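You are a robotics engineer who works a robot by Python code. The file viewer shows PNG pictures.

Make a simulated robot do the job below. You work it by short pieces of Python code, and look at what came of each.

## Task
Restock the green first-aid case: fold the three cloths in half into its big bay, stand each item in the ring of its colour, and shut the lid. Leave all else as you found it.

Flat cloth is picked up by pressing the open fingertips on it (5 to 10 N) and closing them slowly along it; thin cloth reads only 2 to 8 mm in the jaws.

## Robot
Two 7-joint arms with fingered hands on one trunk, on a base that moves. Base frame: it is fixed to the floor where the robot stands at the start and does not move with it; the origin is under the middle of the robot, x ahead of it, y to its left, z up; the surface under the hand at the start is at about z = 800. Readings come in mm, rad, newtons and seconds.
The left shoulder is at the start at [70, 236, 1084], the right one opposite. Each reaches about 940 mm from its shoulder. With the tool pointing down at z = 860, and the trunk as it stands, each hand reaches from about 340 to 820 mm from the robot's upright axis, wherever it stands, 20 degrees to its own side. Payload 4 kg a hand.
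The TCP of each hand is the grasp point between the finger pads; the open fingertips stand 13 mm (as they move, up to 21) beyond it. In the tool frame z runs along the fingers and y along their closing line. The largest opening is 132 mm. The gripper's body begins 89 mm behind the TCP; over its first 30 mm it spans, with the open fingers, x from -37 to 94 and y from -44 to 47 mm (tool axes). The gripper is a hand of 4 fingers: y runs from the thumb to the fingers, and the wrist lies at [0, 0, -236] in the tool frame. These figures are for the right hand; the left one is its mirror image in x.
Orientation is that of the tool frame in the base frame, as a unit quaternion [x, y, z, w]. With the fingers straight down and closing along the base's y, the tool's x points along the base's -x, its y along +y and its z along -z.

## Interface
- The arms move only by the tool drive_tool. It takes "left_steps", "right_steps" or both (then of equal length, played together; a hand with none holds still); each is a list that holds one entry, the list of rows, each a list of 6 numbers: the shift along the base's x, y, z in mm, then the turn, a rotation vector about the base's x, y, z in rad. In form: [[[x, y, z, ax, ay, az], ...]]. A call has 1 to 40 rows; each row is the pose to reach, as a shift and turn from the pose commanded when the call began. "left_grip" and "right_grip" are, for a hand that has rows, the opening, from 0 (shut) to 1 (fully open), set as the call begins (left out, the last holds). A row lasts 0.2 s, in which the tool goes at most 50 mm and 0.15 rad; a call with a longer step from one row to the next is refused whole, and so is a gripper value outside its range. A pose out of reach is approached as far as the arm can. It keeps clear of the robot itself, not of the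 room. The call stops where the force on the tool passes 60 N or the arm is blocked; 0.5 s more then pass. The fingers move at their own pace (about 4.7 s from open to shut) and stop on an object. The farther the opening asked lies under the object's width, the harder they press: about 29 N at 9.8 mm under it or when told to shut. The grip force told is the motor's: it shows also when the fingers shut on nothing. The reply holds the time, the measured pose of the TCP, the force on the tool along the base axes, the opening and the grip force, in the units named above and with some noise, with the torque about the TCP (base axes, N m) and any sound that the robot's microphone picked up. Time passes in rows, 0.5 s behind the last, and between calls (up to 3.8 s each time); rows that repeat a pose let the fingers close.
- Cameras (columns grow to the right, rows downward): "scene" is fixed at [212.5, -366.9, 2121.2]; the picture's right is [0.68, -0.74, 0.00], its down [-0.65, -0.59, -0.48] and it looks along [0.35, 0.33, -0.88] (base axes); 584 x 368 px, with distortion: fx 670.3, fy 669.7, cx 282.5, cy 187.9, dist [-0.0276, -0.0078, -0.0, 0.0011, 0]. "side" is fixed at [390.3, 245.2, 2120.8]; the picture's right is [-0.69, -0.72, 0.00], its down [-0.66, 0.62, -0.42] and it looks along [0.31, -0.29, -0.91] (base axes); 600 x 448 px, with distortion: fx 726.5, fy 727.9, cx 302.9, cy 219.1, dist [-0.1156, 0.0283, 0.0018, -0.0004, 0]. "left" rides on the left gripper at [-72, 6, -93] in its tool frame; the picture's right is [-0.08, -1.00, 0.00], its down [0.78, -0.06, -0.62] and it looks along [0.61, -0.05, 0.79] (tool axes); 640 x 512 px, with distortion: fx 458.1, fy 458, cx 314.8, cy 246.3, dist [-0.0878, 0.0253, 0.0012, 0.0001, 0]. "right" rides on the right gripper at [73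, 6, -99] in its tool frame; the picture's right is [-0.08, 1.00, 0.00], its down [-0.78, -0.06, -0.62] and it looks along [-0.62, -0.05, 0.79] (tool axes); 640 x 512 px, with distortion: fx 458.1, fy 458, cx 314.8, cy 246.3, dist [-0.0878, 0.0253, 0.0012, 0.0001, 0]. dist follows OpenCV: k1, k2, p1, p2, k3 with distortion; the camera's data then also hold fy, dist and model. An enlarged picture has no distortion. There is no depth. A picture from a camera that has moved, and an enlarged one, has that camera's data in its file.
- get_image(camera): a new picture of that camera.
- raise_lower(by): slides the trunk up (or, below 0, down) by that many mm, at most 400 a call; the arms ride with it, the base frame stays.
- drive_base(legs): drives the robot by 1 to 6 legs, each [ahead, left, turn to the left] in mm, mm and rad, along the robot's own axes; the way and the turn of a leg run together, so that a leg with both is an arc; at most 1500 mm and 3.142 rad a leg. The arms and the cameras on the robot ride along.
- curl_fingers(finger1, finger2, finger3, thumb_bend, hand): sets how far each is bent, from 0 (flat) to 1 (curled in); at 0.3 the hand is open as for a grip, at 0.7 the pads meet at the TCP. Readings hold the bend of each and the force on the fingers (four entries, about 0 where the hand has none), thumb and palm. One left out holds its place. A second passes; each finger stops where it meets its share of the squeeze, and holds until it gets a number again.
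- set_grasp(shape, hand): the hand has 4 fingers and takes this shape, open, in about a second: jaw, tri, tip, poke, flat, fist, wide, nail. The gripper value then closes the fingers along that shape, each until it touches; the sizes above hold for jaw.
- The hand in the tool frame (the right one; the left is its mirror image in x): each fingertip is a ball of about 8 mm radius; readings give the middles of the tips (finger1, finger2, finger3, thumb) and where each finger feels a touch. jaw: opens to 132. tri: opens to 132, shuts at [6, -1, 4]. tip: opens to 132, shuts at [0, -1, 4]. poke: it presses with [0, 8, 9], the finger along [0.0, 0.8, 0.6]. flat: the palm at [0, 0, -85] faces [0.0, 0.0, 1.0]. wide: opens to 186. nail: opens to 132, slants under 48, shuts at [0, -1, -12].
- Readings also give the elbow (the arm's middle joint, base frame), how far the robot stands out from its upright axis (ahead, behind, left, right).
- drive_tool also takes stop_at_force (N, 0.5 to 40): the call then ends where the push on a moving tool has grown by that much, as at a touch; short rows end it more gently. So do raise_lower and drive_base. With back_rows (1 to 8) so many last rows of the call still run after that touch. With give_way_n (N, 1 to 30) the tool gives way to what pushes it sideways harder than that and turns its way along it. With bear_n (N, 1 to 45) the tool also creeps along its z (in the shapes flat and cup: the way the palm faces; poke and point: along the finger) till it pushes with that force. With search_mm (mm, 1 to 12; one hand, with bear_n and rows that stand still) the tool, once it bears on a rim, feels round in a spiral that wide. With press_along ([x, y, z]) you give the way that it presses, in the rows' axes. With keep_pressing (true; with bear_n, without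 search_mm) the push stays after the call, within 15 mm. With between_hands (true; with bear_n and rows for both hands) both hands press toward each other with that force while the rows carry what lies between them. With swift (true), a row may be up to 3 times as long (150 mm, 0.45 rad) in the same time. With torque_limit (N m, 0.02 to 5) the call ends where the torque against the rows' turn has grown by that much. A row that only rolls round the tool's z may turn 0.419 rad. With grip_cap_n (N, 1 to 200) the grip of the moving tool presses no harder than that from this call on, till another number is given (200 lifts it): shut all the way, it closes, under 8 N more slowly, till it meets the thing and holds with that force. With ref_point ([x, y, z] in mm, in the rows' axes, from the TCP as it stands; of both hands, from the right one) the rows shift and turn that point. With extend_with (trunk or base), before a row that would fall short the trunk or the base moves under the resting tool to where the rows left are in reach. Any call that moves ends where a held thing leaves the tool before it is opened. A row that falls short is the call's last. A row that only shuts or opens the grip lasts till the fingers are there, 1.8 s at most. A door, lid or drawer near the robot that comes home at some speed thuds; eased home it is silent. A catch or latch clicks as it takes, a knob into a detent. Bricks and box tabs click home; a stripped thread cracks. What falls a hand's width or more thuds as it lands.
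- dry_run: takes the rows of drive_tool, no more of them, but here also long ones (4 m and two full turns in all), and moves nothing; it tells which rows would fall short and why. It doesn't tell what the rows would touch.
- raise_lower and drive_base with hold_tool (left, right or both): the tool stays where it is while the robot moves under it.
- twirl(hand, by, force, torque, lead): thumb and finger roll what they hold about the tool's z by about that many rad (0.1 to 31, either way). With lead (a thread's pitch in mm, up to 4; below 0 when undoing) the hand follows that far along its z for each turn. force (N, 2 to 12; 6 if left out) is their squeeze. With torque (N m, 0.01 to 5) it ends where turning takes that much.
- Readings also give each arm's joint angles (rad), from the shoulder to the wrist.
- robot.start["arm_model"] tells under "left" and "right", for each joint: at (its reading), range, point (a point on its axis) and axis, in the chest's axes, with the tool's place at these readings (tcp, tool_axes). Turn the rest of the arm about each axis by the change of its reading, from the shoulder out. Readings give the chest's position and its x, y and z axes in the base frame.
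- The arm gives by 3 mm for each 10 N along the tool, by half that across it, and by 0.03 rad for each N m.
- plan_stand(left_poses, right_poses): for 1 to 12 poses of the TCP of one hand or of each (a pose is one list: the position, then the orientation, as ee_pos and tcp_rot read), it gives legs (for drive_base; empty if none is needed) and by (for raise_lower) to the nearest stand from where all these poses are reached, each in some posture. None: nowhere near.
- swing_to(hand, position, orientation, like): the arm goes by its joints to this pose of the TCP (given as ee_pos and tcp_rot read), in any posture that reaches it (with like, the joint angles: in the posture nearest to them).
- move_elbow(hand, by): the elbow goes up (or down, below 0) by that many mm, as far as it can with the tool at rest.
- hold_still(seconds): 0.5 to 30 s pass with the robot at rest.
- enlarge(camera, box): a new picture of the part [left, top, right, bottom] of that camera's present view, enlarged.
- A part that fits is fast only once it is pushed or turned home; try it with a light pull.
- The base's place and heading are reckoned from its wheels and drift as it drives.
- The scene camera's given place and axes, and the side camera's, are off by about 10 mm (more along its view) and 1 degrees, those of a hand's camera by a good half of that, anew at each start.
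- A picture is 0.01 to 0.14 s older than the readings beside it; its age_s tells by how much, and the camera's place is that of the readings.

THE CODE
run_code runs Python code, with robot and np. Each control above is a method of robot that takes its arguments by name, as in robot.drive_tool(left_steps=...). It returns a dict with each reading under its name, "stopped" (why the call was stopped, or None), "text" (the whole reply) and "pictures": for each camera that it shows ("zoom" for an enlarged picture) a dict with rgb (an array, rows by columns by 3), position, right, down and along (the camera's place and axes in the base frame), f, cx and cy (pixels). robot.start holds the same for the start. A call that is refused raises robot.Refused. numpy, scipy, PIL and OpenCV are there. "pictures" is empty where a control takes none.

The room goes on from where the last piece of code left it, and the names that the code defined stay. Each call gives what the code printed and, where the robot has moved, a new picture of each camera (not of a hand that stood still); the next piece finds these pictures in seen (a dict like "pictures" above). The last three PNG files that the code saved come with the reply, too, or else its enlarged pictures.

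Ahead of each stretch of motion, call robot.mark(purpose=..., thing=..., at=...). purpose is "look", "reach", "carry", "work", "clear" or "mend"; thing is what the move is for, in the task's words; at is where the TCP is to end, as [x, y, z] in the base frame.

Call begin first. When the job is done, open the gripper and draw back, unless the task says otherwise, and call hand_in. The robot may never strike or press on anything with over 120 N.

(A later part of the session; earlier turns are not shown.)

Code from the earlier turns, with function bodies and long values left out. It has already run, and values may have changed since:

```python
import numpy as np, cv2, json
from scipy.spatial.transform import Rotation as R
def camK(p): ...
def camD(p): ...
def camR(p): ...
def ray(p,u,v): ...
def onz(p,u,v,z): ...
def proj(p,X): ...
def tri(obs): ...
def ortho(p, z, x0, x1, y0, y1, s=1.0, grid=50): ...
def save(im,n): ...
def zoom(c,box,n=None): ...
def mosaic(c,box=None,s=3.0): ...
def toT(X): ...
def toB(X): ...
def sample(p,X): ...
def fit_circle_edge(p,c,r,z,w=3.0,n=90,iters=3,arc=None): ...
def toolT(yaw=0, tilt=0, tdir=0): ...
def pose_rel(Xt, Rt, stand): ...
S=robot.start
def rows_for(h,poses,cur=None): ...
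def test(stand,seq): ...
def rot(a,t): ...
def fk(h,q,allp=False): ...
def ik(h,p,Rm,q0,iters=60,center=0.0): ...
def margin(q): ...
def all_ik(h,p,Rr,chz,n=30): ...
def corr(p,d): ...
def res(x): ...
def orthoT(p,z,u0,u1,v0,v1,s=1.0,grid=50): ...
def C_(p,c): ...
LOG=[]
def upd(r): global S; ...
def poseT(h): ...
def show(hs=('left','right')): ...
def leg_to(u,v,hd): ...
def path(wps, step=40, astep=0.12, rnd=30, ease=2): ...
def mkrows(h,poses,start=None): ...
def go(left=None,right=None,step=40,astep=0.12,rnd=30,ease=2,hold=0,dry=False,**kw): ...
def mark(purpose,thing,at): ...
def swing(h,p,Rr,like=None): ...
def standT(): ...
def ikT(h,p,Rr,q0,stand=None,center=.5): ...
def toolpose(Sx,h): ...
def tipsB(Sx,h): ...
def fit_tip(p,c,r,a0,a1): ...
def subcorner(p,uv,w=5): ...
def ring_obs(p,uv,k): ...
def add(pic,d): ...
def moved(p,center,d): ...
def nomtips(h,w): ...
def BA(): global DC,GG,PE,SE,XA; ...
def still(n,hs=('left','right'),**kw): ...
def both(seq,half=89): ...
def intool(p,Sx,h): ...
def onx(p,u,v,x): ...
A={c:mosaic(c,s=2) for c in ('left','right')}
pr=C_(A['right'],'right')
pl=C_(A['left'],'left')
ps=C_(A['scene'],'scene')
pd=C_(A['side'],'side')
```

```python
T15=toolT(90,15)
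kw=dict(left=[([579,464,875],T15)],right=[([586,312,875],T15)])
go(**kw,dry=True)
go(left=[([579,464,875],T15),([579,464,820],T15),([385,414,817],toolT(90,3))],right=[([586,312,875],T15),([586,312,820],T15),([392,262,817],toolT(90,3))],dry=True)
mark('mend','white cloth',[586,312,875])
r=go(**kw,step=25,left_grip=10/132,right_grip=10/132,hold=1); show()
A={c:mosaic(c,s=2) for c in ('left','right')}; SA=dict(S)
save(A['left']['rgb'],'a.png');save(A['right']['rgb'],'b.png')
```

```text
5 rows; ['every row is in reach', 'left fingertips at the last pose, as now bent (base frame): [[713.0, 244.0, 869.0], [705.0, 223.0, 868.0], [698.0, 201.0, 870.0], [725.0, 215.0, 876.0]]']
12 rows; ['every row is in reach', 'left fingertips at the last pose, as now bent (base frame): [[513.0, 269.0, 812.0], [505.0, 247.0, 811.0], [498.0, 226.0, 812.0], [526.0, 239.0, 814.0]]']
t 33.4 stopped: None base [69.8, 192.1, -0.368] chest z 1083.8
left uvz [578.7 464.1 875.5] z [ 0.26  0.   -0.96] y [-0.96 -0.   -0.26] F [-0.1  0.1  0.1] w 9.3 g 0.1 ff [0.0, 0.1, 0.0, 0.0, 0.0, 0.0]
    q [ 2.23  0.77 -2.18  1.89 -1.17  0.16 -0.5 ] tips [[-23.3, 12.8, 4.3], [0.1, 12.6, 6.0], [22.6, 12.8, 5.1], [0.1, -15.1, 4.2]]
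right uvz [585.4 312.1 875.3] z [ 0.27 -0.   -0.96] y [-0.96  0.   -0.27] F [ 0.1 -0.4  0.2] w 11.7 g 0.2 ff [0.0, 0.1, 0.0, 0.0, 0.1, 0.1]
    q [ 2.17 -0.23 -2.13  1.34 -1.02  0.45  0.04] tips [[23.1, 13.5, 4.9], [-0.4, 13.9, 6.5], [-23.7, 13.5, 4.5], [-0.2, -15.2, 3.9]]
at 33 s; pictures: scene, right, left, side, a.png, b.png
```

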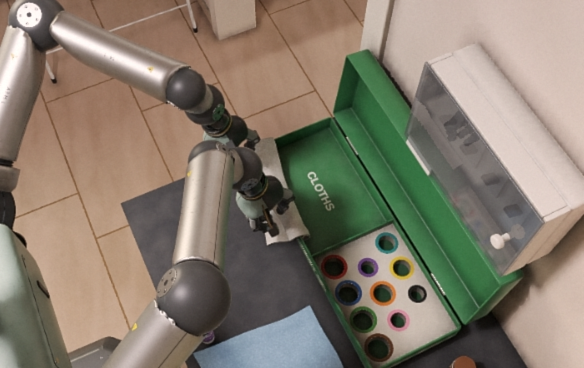

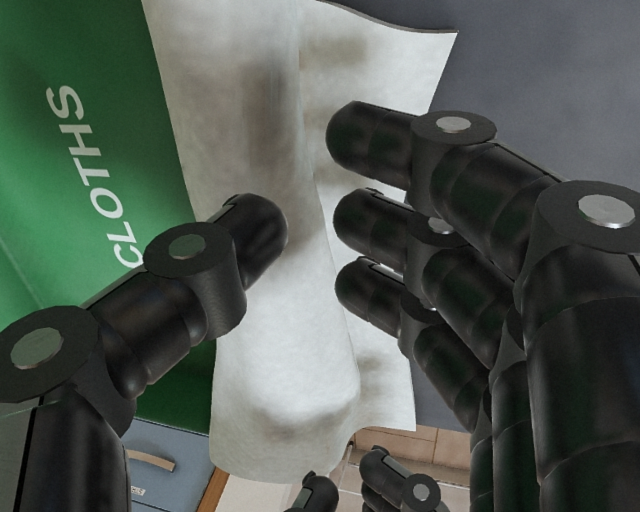

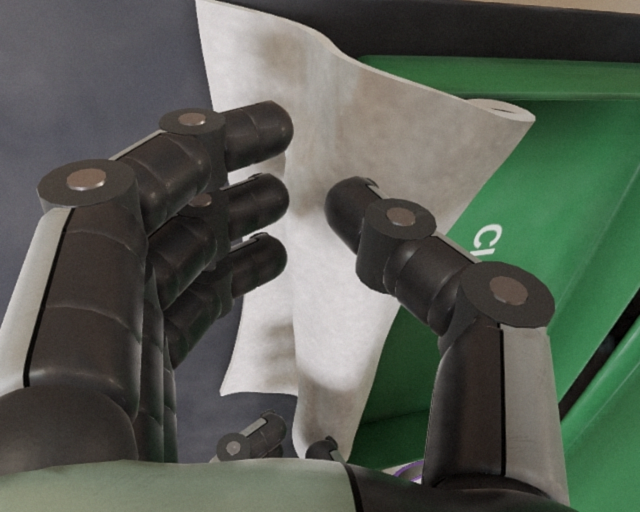

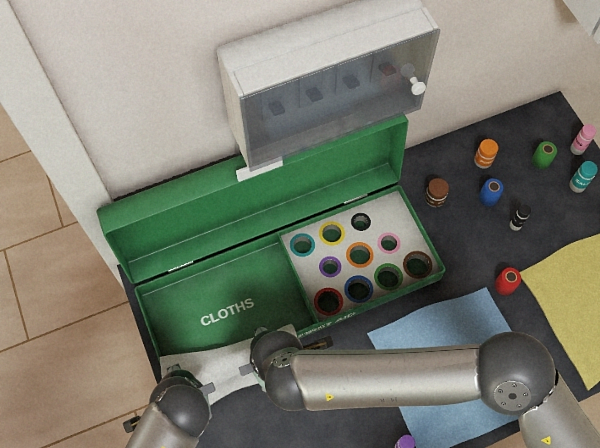

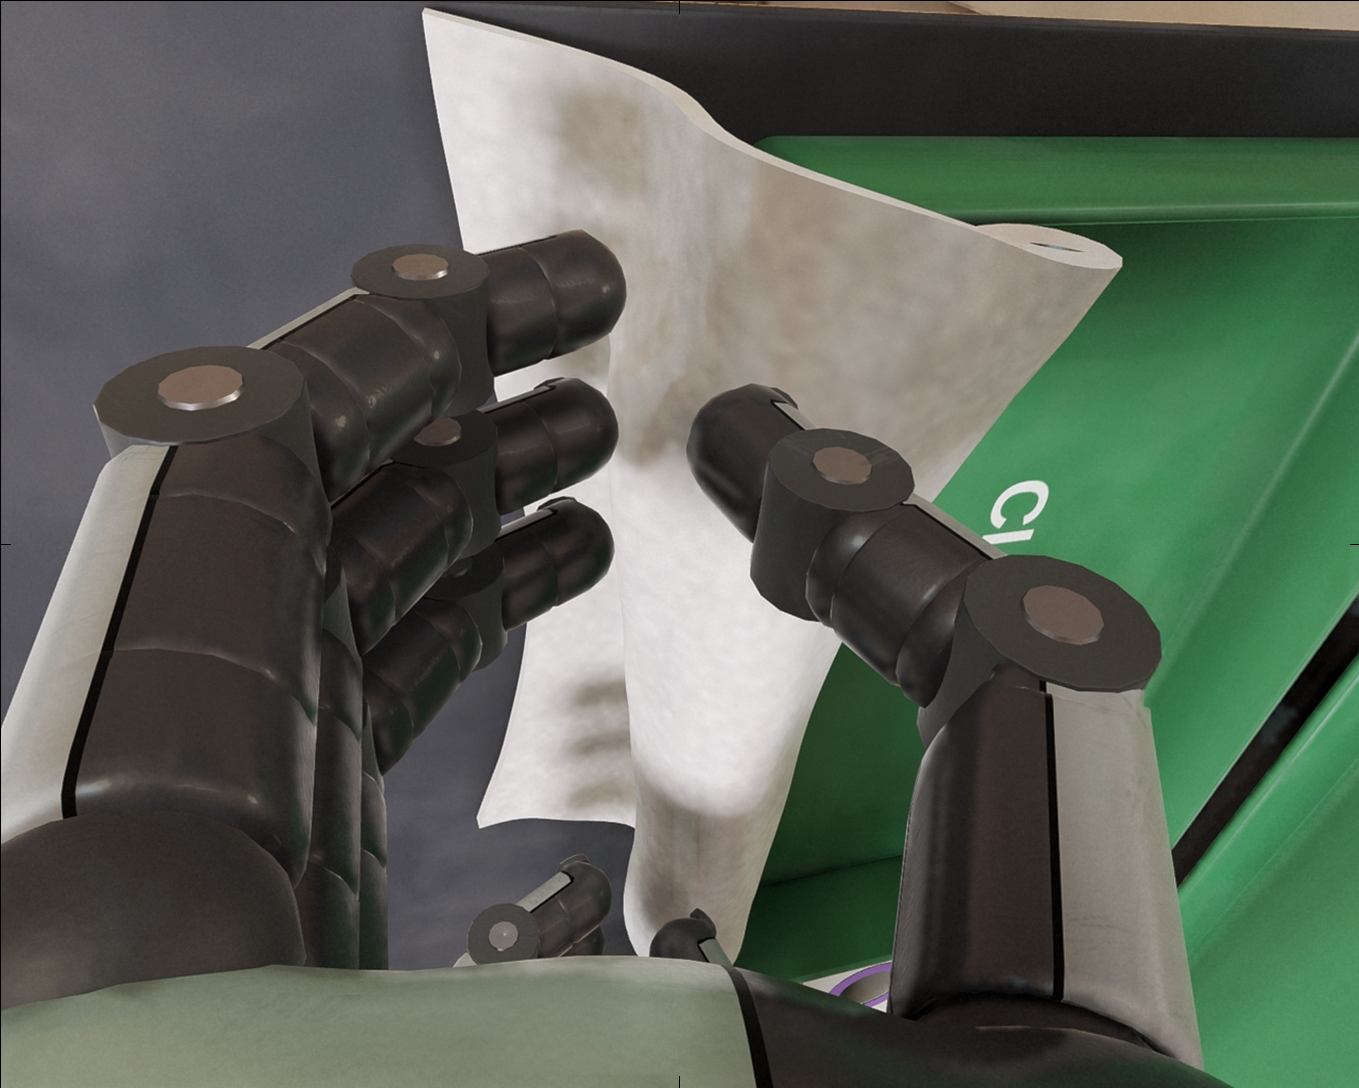

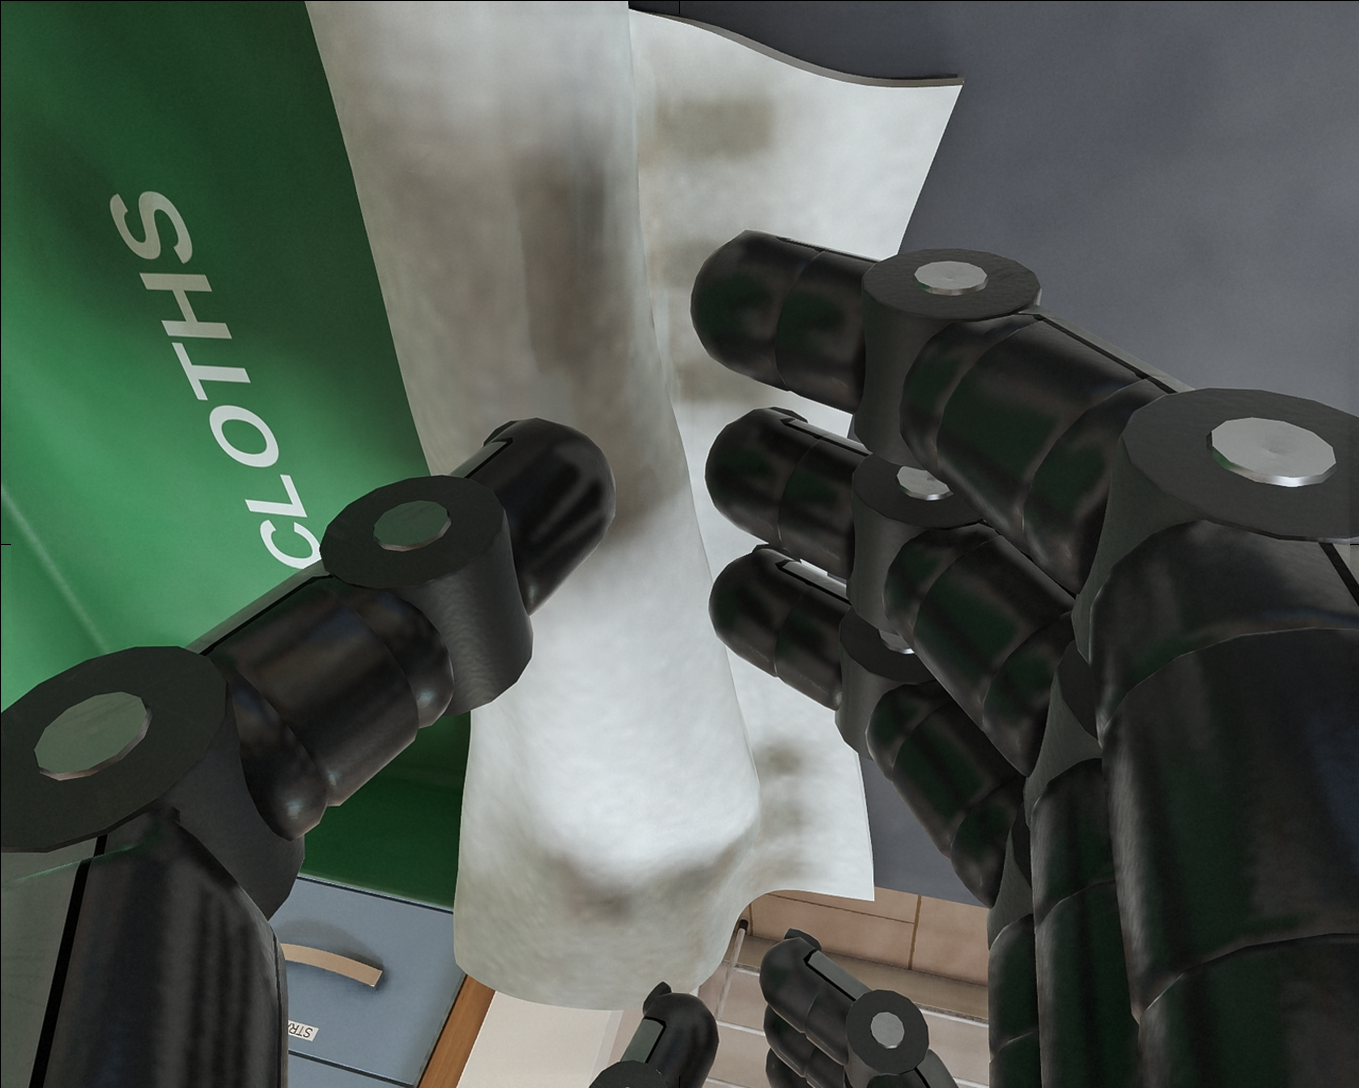

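```python
pr=C_(A['right'],'right'); pl=C_(A['left'],'left')
for nm,o in {'lowR':[(pr,962,85),(pl,478,828)],'lowL':[(pr,874,900),(pl,423,12)],'foldL':[(pr,456,955),(pl,1121,264)]}.items():
    X,e=tri(o); print(nm,toT(X),np.round(e,1))
for z in (815,825,835):
    print(z,'up edge L',[toT(onz(pl,*uv,z)).round()[:2] for uv in [(660,85),(610,340),(622,600),(632,760)]])
    print(z,'up edge R',[toT(onz(pr,*uv,z)).round()[:2] for uv in [(630,10),(640,240),(690,480),(735,690),(758,790)]])
print('low L',[toT(onz(pl,*uv,806)).round()[:2] for uv in [(423,12),(440,120),(463,245),(497,400),(525,640)]])
print('low R',[toT(onz(pr,*uv,806)).round()[:2] for uv in [(962,85),(900,245),(852,420),(860,770)]])
for h in ('left','right'): print(toT(tipsB(S,h)))
```

```text
lowR [553.52 279.46 809.23] [0.9 0.9]
lowL [553.76 509.71 805.67] [0.1 0.1]
foldL [662.62 485.97 861.7 ] [0.8 0.8]
815 up edge L [array([593., 501.]), array([587., 452.]), array([593., 377.]), array([600., 309.])]
815 up edge R [array([603., 267.]), array([605., 302.]), array([599., 352.]), array([592., 414.]), array([587., 452.])]
825 up edge L [array([591., 504.]), array([584., 457.]), array([590., 387.]), array([597., 322.])]
825 up edge R [array([600., 266.]), array([601., 298.]), array([596., 345.]), array([589., 402.]), array([585., 438.])]
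835 up edge L [array([588., 506.]), array([582., 462.]), array([588., 396.]), array([594., 336.])]
835 up edge R [array([596., 264.]), array([598., 294.]), array([593., 337.]), array([587., 390.]), array([582., 424.])]
low L [array([554., 510.]), array([555., 493.]), array([558., 469.]), array([564., 434.]), array([569., 358.])]
low R [array([554., 280.]), array([562., 305.]), array([568., 340.]), array([561., 448.])]
[[567.49 487.36 868.03]
 [568.17 463.97 866.39]
 [567.77 441.47 867.16]
 [594.42 463.99 875.42]]
[[573.69 289.06 866.97]
 [573.77 312.56 865.33]
 [573.66 335.86 867.38]
 [601.13 312.31 875.59]]
at 33 s; pictures: none, as the robot has not moved
```

```python
mark('mend','white cloth',[400,266,818])
r=go(left=[([578,464,826],T15)],right=[([583.5,312,826],T15)],step=20)
r=still(5,bear_n=6,press_along=[0,0,-1]); show()
zl=poseT('left')[0][2]; zr=poseT('right')[0][2]
r=go(left=[([500,440,zl],T15)],right=[([505.5,288,zr],T15)],step=12,bear_n=6,press_along=[0,0,-1]); show()
```

```text
t 36.1 stopped: None base [69.8, 192.1, -0.368] chest z 1084.4
left uvz [576.5 463.2 824.8] z [ 0.26 -0.   -0.97] y [-0.97 -0.   -0.26] F [-3.6  0.9  5. ] w 10.3 g 0.2 ff [0.0, 0.0, 0.0, 0.1, 0.0, 0.0]
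    q [ 2.12  0.77 -2.2   1.89 -1.1   0.07 -0.5 ] tips [[-23.3, 12.8, 4.3], [0.1, 12.6, 6.0], [22.6, 12.8, 5.1], [-0.1, -14.3, 3.0]]
right uvz [580.2 312.4 825. ] z [ 0.27  0.   -0.96] y [-0.96  0.   -0.27] F [-6.4 -0.7  5.5] w 10.0 g 0.0 ff [0.0, 0.0, 0.0, 0.1, 0.0, 0.0]
    q [ 2.05 -0.22 -2.12  1.35 -1.02  0.33  0.03] tips [[23.1, 13.5, 4.9], [-0.4, 13.9, 6.5], [-23.7, 13.5, 4.5], [0.0, -13.8, 2.5]]
t 38.4 stopped: None base [69.9, 192.1, -0.368] chest z 1084.3
left uvz [502.3 440.2 816.2] z [ 0.26  0.   -0.97] y [-0.97 -0.   -0.26] F [2.  0.9 4.6] w 10.3 g 0.0 ff [1.7, 1.7, 1.3, 0.1, 0.1, 0.0]
    q [ 2.14  0.84 -2.17  2.18 -1.16 -0.03 -0.29] tips [[-23.0, 11.0, 4.4], [-0.3, 11.1, 4.0], [23.1, 10.2, 4.4], [-0.1, -14.7, 4.3]]
right uvz [509.  287.1 815.1] z [ 0.25 -0.   -0.97] y [-0.97  0.   -0.25] F [1.8 0.9 5.1] w 10.2 g 0.0 ff [2.4, 1.2, 1.1, 0.0, 0.0, 0.1]
    q [ 2.08 -0.11 -2.03  1.68 -1.06  0.19  0.22] tips [[23.4, 11.0, 4.2], [-0.2, 10.6, 4.8], [-22.6, 11.4, 4.6], [-0.3, -15.0, 3.9]]
at 38 s; pictures: scene, right, left, side
```

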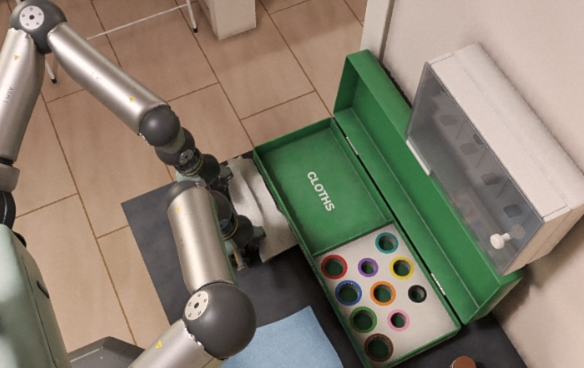

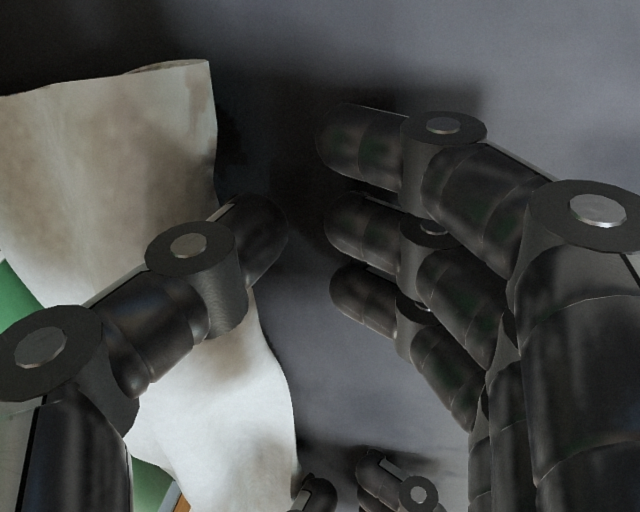

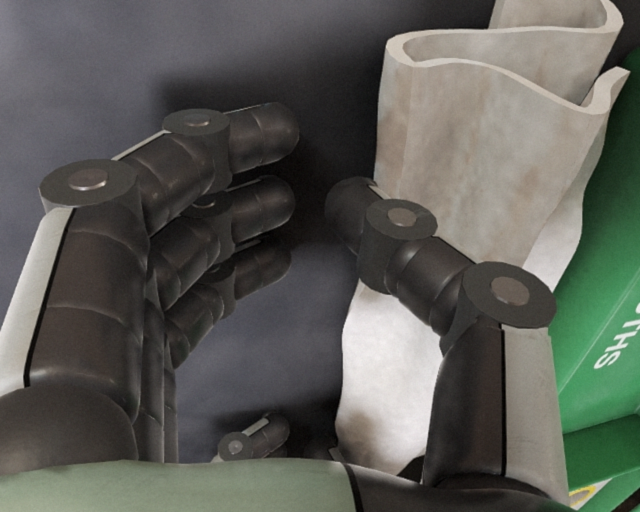

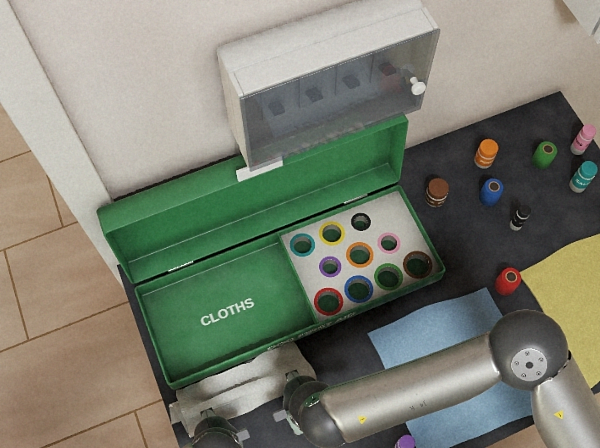

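```python
A={c:mosaic(c,s=2) for c in ('left','right')}; SA=dict(S)
save(A['left']['rgb'],'a.png');save(A['right']['rgb'],'b.png')
A['side']=mosaic('side',[150,320,340,448],s=6); save(A['side']['rgb'],'c.png')
```

```text
at 39 s; pictures: a.png, b.png, c.png
```

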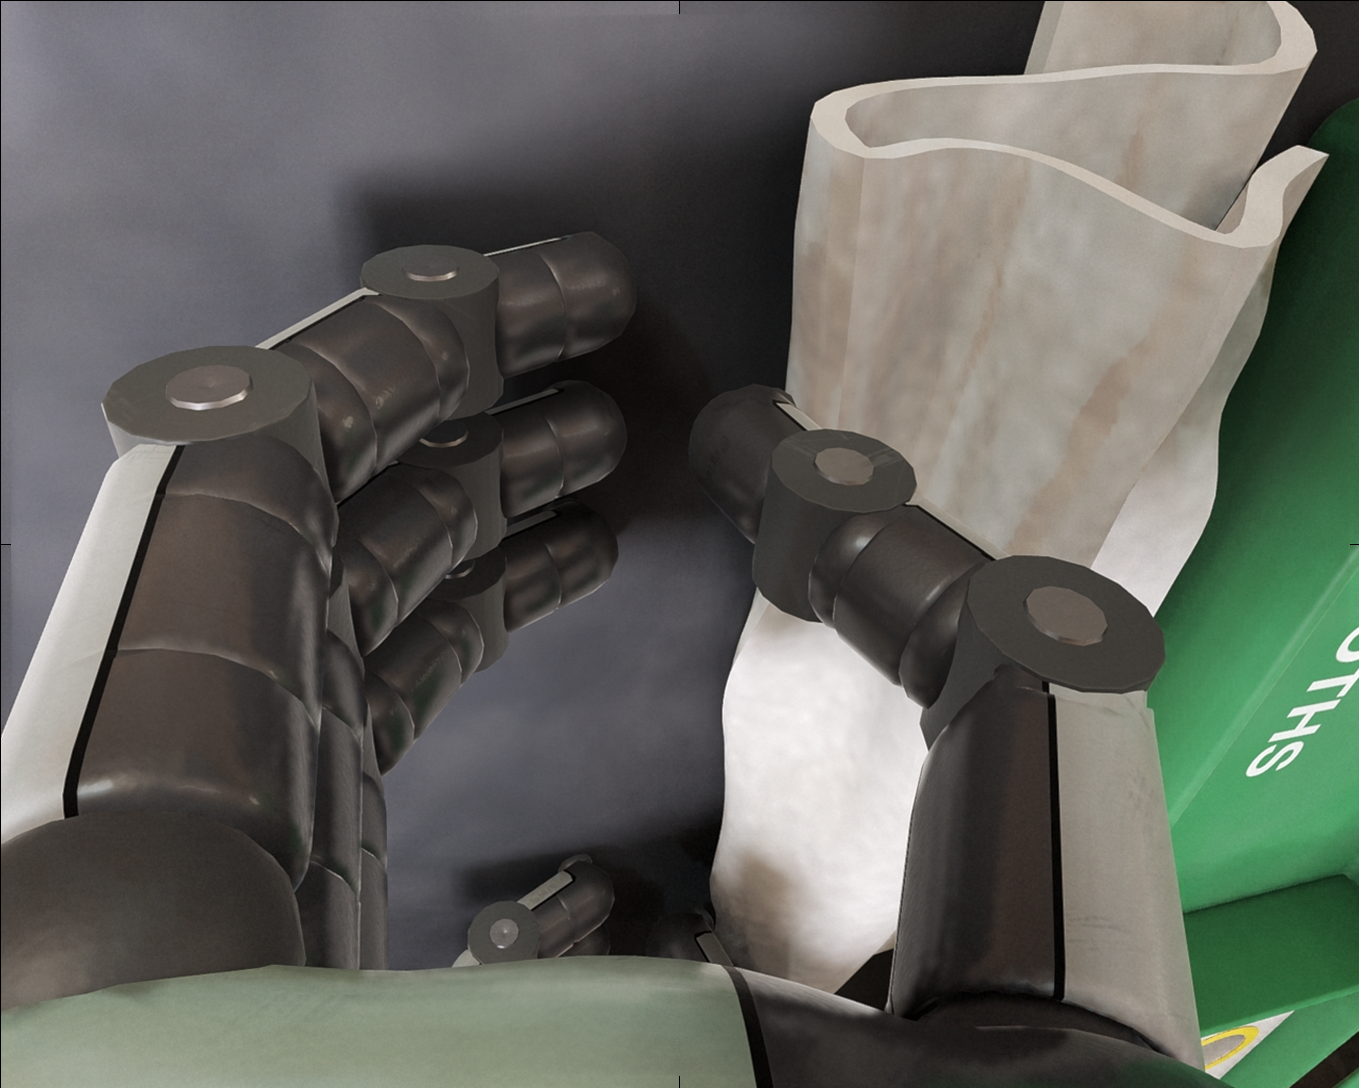

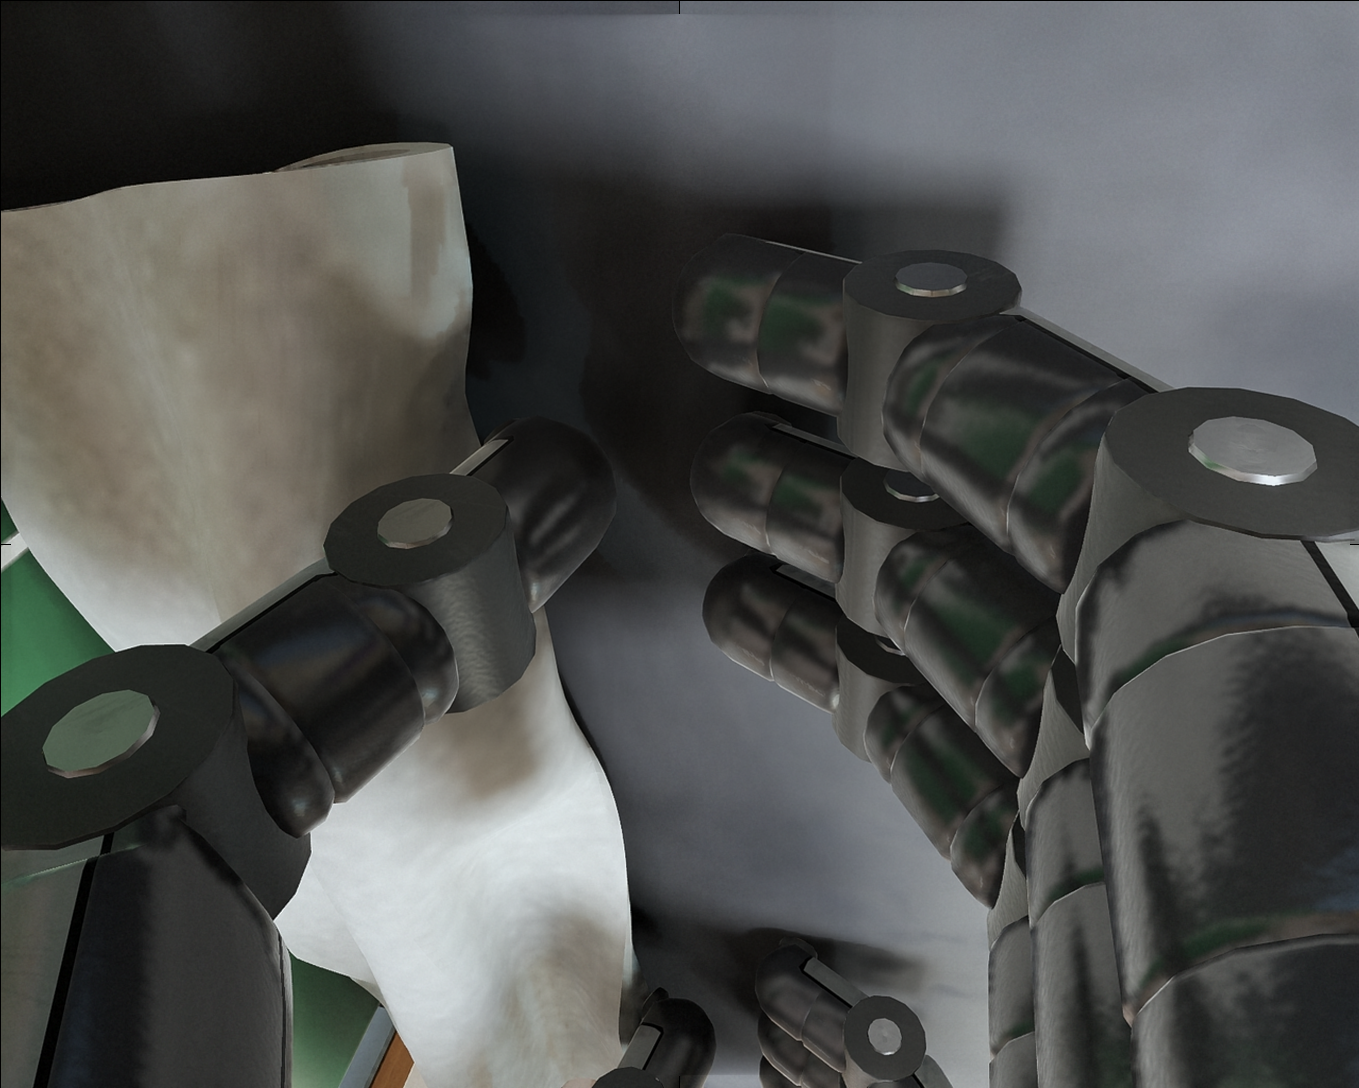

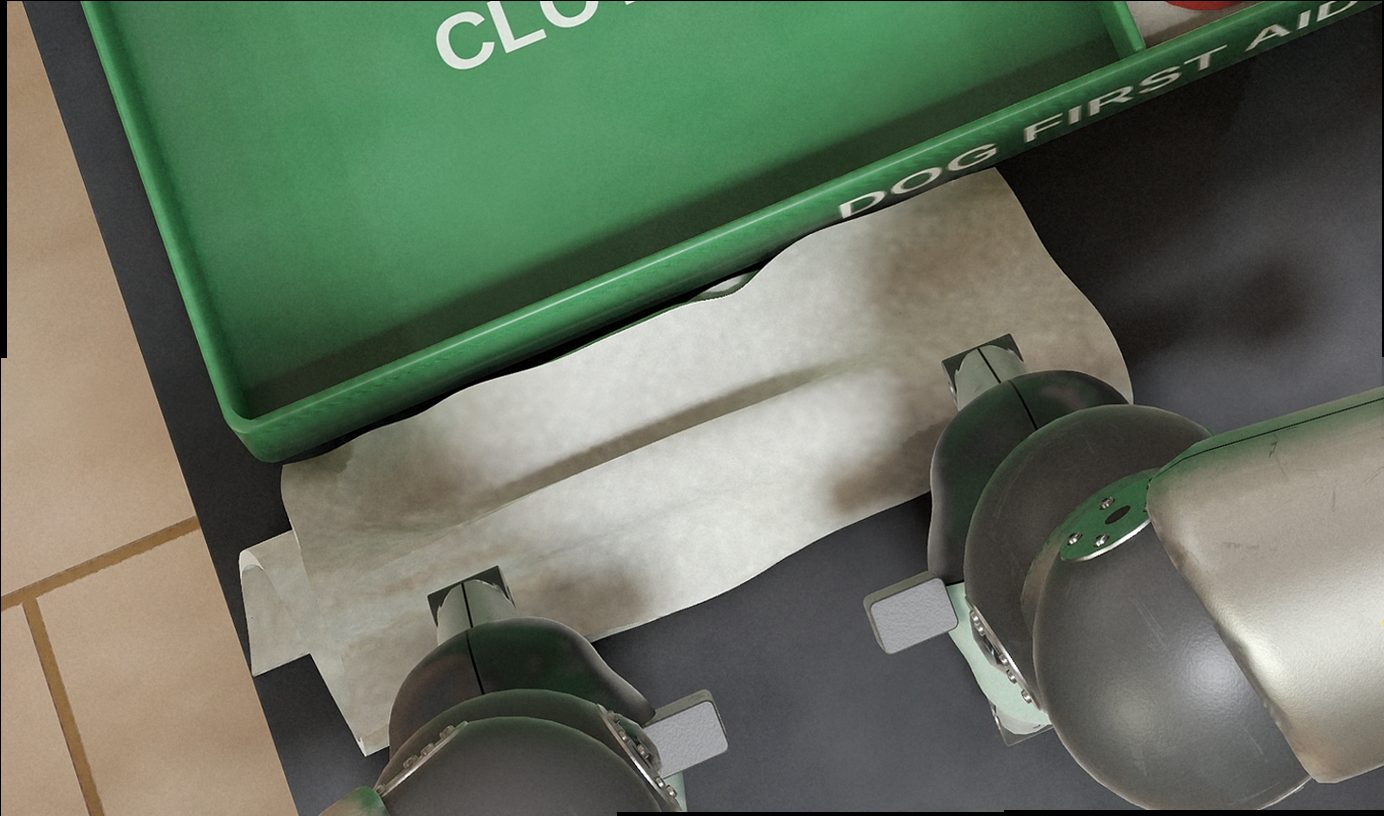

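```python
A['scene']=mosaic('scene',[200,140,320,275],s=6); save(A['scene']['rgb'],'a.png')
zoom('left',[370,0,640,200],'b.png'); zoom('right',[0,30,260,200],'c.png');
```

```text
at 39 s; pictures: a.png, b.png, c.png
```

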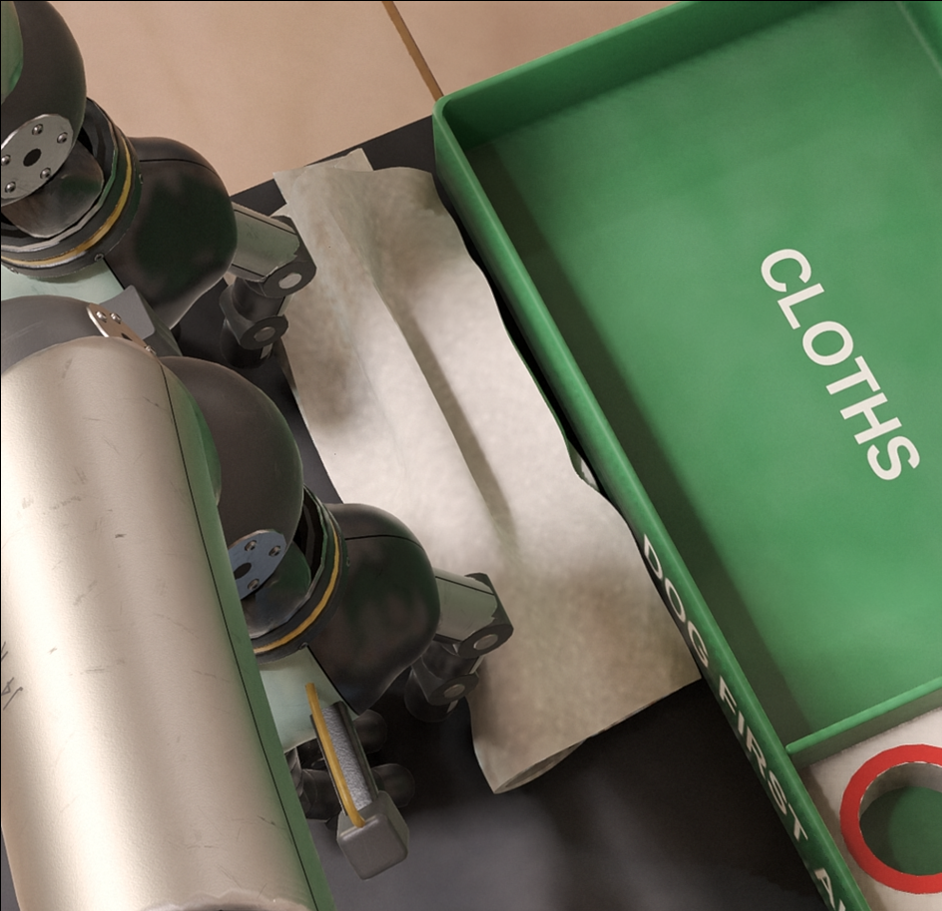

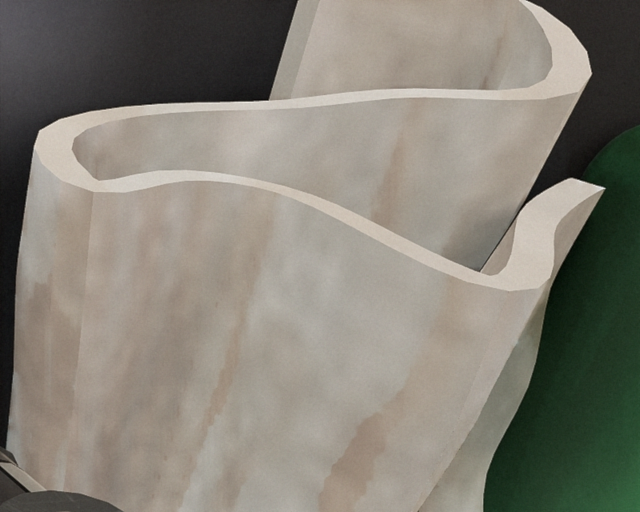

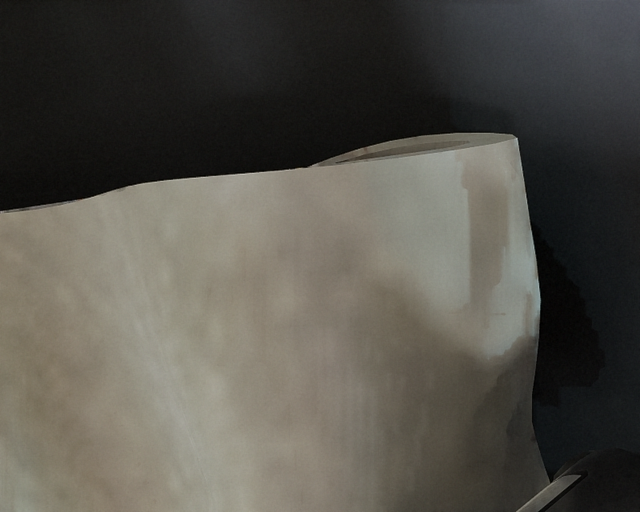

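```python
pr=C_(A['right'],'right'); pl=C_(A['left'],'left'); ps=C_(A['scene'],'scene'); pd=C_(A['side'],'side')
for nm,o in {'topR':[(pd,995,167),(ps,702,680)],'foldR':[(pr,452,145),(ps,497,793)],'farloopL':[(pd,243,555),(ps,360,150)],'foldL':[(pd,367,755),(pl,815,105)],'topL':[(pd,283,466),(pl,1328,154)],'ridge1':[(pd,520,480),(ps,395,305)],'ridge2':[(pd,830,368),(ps,510,525)]}.items():
    X,e=tri(o); print(nm,toT(X),np.round(e,1))
print('corner',toT(onz(pd,252,675,806)),toT(onz(pd,310,655,806)),'table edge',toT(onz(pd,262,712,802.6)),toT(onz(pd,200,525,802.6)))
print('left cam bottom edge',toT(onz(pl,1045,0,806)),toT(onz(pl,1028,72,806)))
save(orthoT(pd,806,480,660,200,540,4,25),'a.png')
def tcp_for(Rr,local,target): return np.array(target,float)-Rr.apply(local)
RL=R.from_rotvec([np.radians(-15),0,0])*toolT(90,-20); print(RL.as_matrix())
RRr=toolT(90,15)
pl0=tcp_for(RL,[0,-15,4],[558,502,815]); pl1=tcp_for(RL,[0,-15,4],[370,474,815]); pr0=tcp_for(RRr,[0,50.5,5],[596,290,813])
print(pl0,pl1,pr0)
go(left=[([495,445,860],T15),(pl0+[0,0,45],RL),(pl0,RL),(pl1,RL)],right=[([505,287,870],T15),(pr0+[0,0,50],RRr),(pr0,RRr),(pr0,RRr)],dry=True);
```

```text
topR [615.34 250.62 806.79] [0.1 0.1]
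foldR [533.01 246.25 801.97] [1.8 1.8]
farloopL [591.96 500.23 813.42] [0.6 0.6]
foldL [525.57 486.19 802.39] [0.3 0.3]
topL [613.15 481.9  807.9 ] [0.5 0.5]
ridge1 [572.11 416.23 845.42] [0.7 0.7]
ridge2 [572.04 321.43 836.68] [1.7 1.7]
corner [559.13 509.35 806.  ] [557.97 491.85 806.  ] table edge [548.69 510.34 802.6 ] [607.31 510.27 802.6 ]
left cam bottom edge [554.52 500.96 806.  ] [555.23 492.22 806.  ]
[[-0.   -0.94 -0.34]
 [-0.97  0.09 -0.24]
 [ 0.26  0.33 -0.91]]
[545.27 504.3  823.59] [357.27 476.3  823.59] [643.49 290.   830.9 ]
15 rows; ['every row is in reach', 'left fingertips at the last pose, as now bent (base frame): [[501.0, 340.0, 815.0], [493.0, 319.0, 821.0], [485.0, 299.0, 826.0], [516.0, 308.0, 813.0]]']
at 39 s; pictures: scene, side, a.png
```

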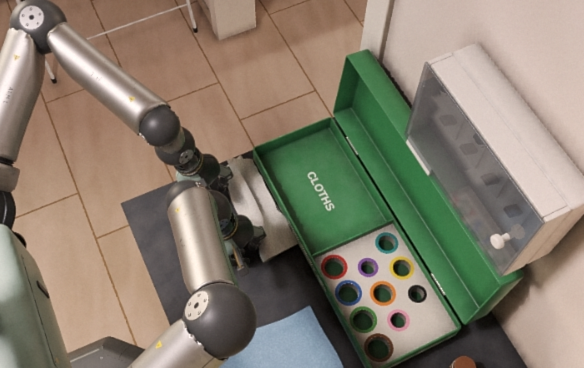

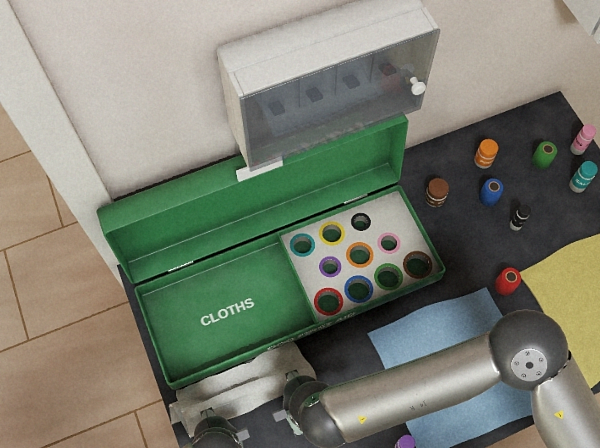

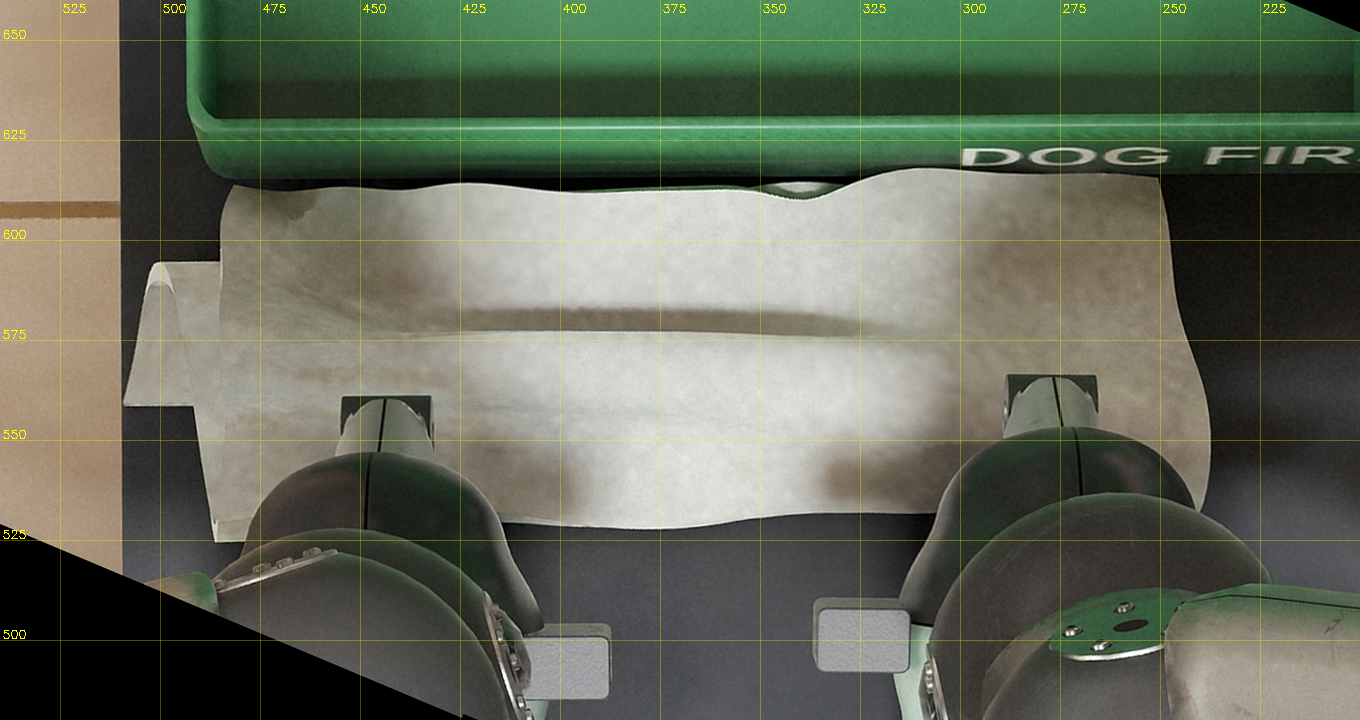

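```python
RRr=toolT(90,8)
pr0=tcp_for(RRr,[0,90/2+8,5],[601,282,813]); pl0=tcp_for(RL,[0,-15,4],[561,501,815])
kw=dict(left=[([497,443,868],T15),(pl0+[-15,0,50],RL),(pl0+[0,0,30],RL)],right=[([505,287,885],T15),(pr0+[-10,0,62],RRr),(pr0+[0,0,45],RRr)])
go(**kw,dry=True,step=25)
mark('mend','white cloth',pl0+[0,0,30])
r=go(**kw,step=22,rnd=20,right_grip=90/132); show()
A={c:mosaic(c,s=2) for c in ('left','right')}; SA=dict(S)
def overlay(p,X,r=None,col=(255,0,0)):
    im=p['rgb'].copy()
    for x in np.atleast_2d(X):
        uv=proj(p,toB(x))[0]; cv2.circle(im,(int(uv[0]),int(uv[1])),4,col,-1)
    return im
tl=toT(tipsB(S,'left')); tr=toT(tipsB(S,'right')); print(tl,tr)
save(overlay(C_(A['left'],'left'),[[*t[:2],806] for t in tl]),'a.png');save(overlay(C_(A['right'],'right'),[[*t[:2],806] for t in tr]),'b.png')
```

```text
12 rows; ['every row is in reach', 'left fingertips at the last pose, as now bent (base frame): [[689.0, 296.0, 845.0], [681.0, 275.0, 851.0], [672.0, 255.0, 856.0], [704.0, 264.0, 843.0]]']
t 41.9 stopped: None base [69.8, 192.1, -0.368] chest z 1082.8
left uvz [547.8 503.9 851. ] z [-0.34 -0.24 -0.91] y [-0.94  0.09  0.33] F [-0.5  0.2  0.2] w 10.3 g 0.0 ff [0.0, 0.0, 0.0, 0.0, 0.1, 0.0]
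    q [ 2.1   0.52 -2.5   1.26 -1.29  1.03 -1.1 ] tips [[-23.0, 14.5, 5.3], [0.6, 13.3, 4.8], [23.4, 14.4, 6.0], [-0.1, -14.7, 4.3]]
right uvz [652.7 282.4 867.9] z [ 0.13 -0.01 -0.99] y [-0.99 -0.   -0.13] F [-0.  -0.2  0.3] w 89.5 g 0.0 ff [0.0, 0.0, 0.1, 0.0, 0.1, 0.0]
    q [ 2.02 -0.32 -2.28  0.86 -1.1   0.73 -0.32] tips [[23.1, 52.7, 6.2], [-0.3, 52.9, 4.8], [-22.4, 53.3, 5.6], [0.0, -55.4, 4.6]]
[[532.45 526.2  844.92]
 [533.62 503.43 851.15]
 [532.06 481.23 856.37]
 [560.12 501.61 842.26]] [[601.36 259.16 854.79]
 [600.93 282.57 856.03]
 [600.6  304.66 855.07]
 [708.22 282.54 870.79]]
at 42 s; pictures: scene, right, left, side, a.png, b.png
```

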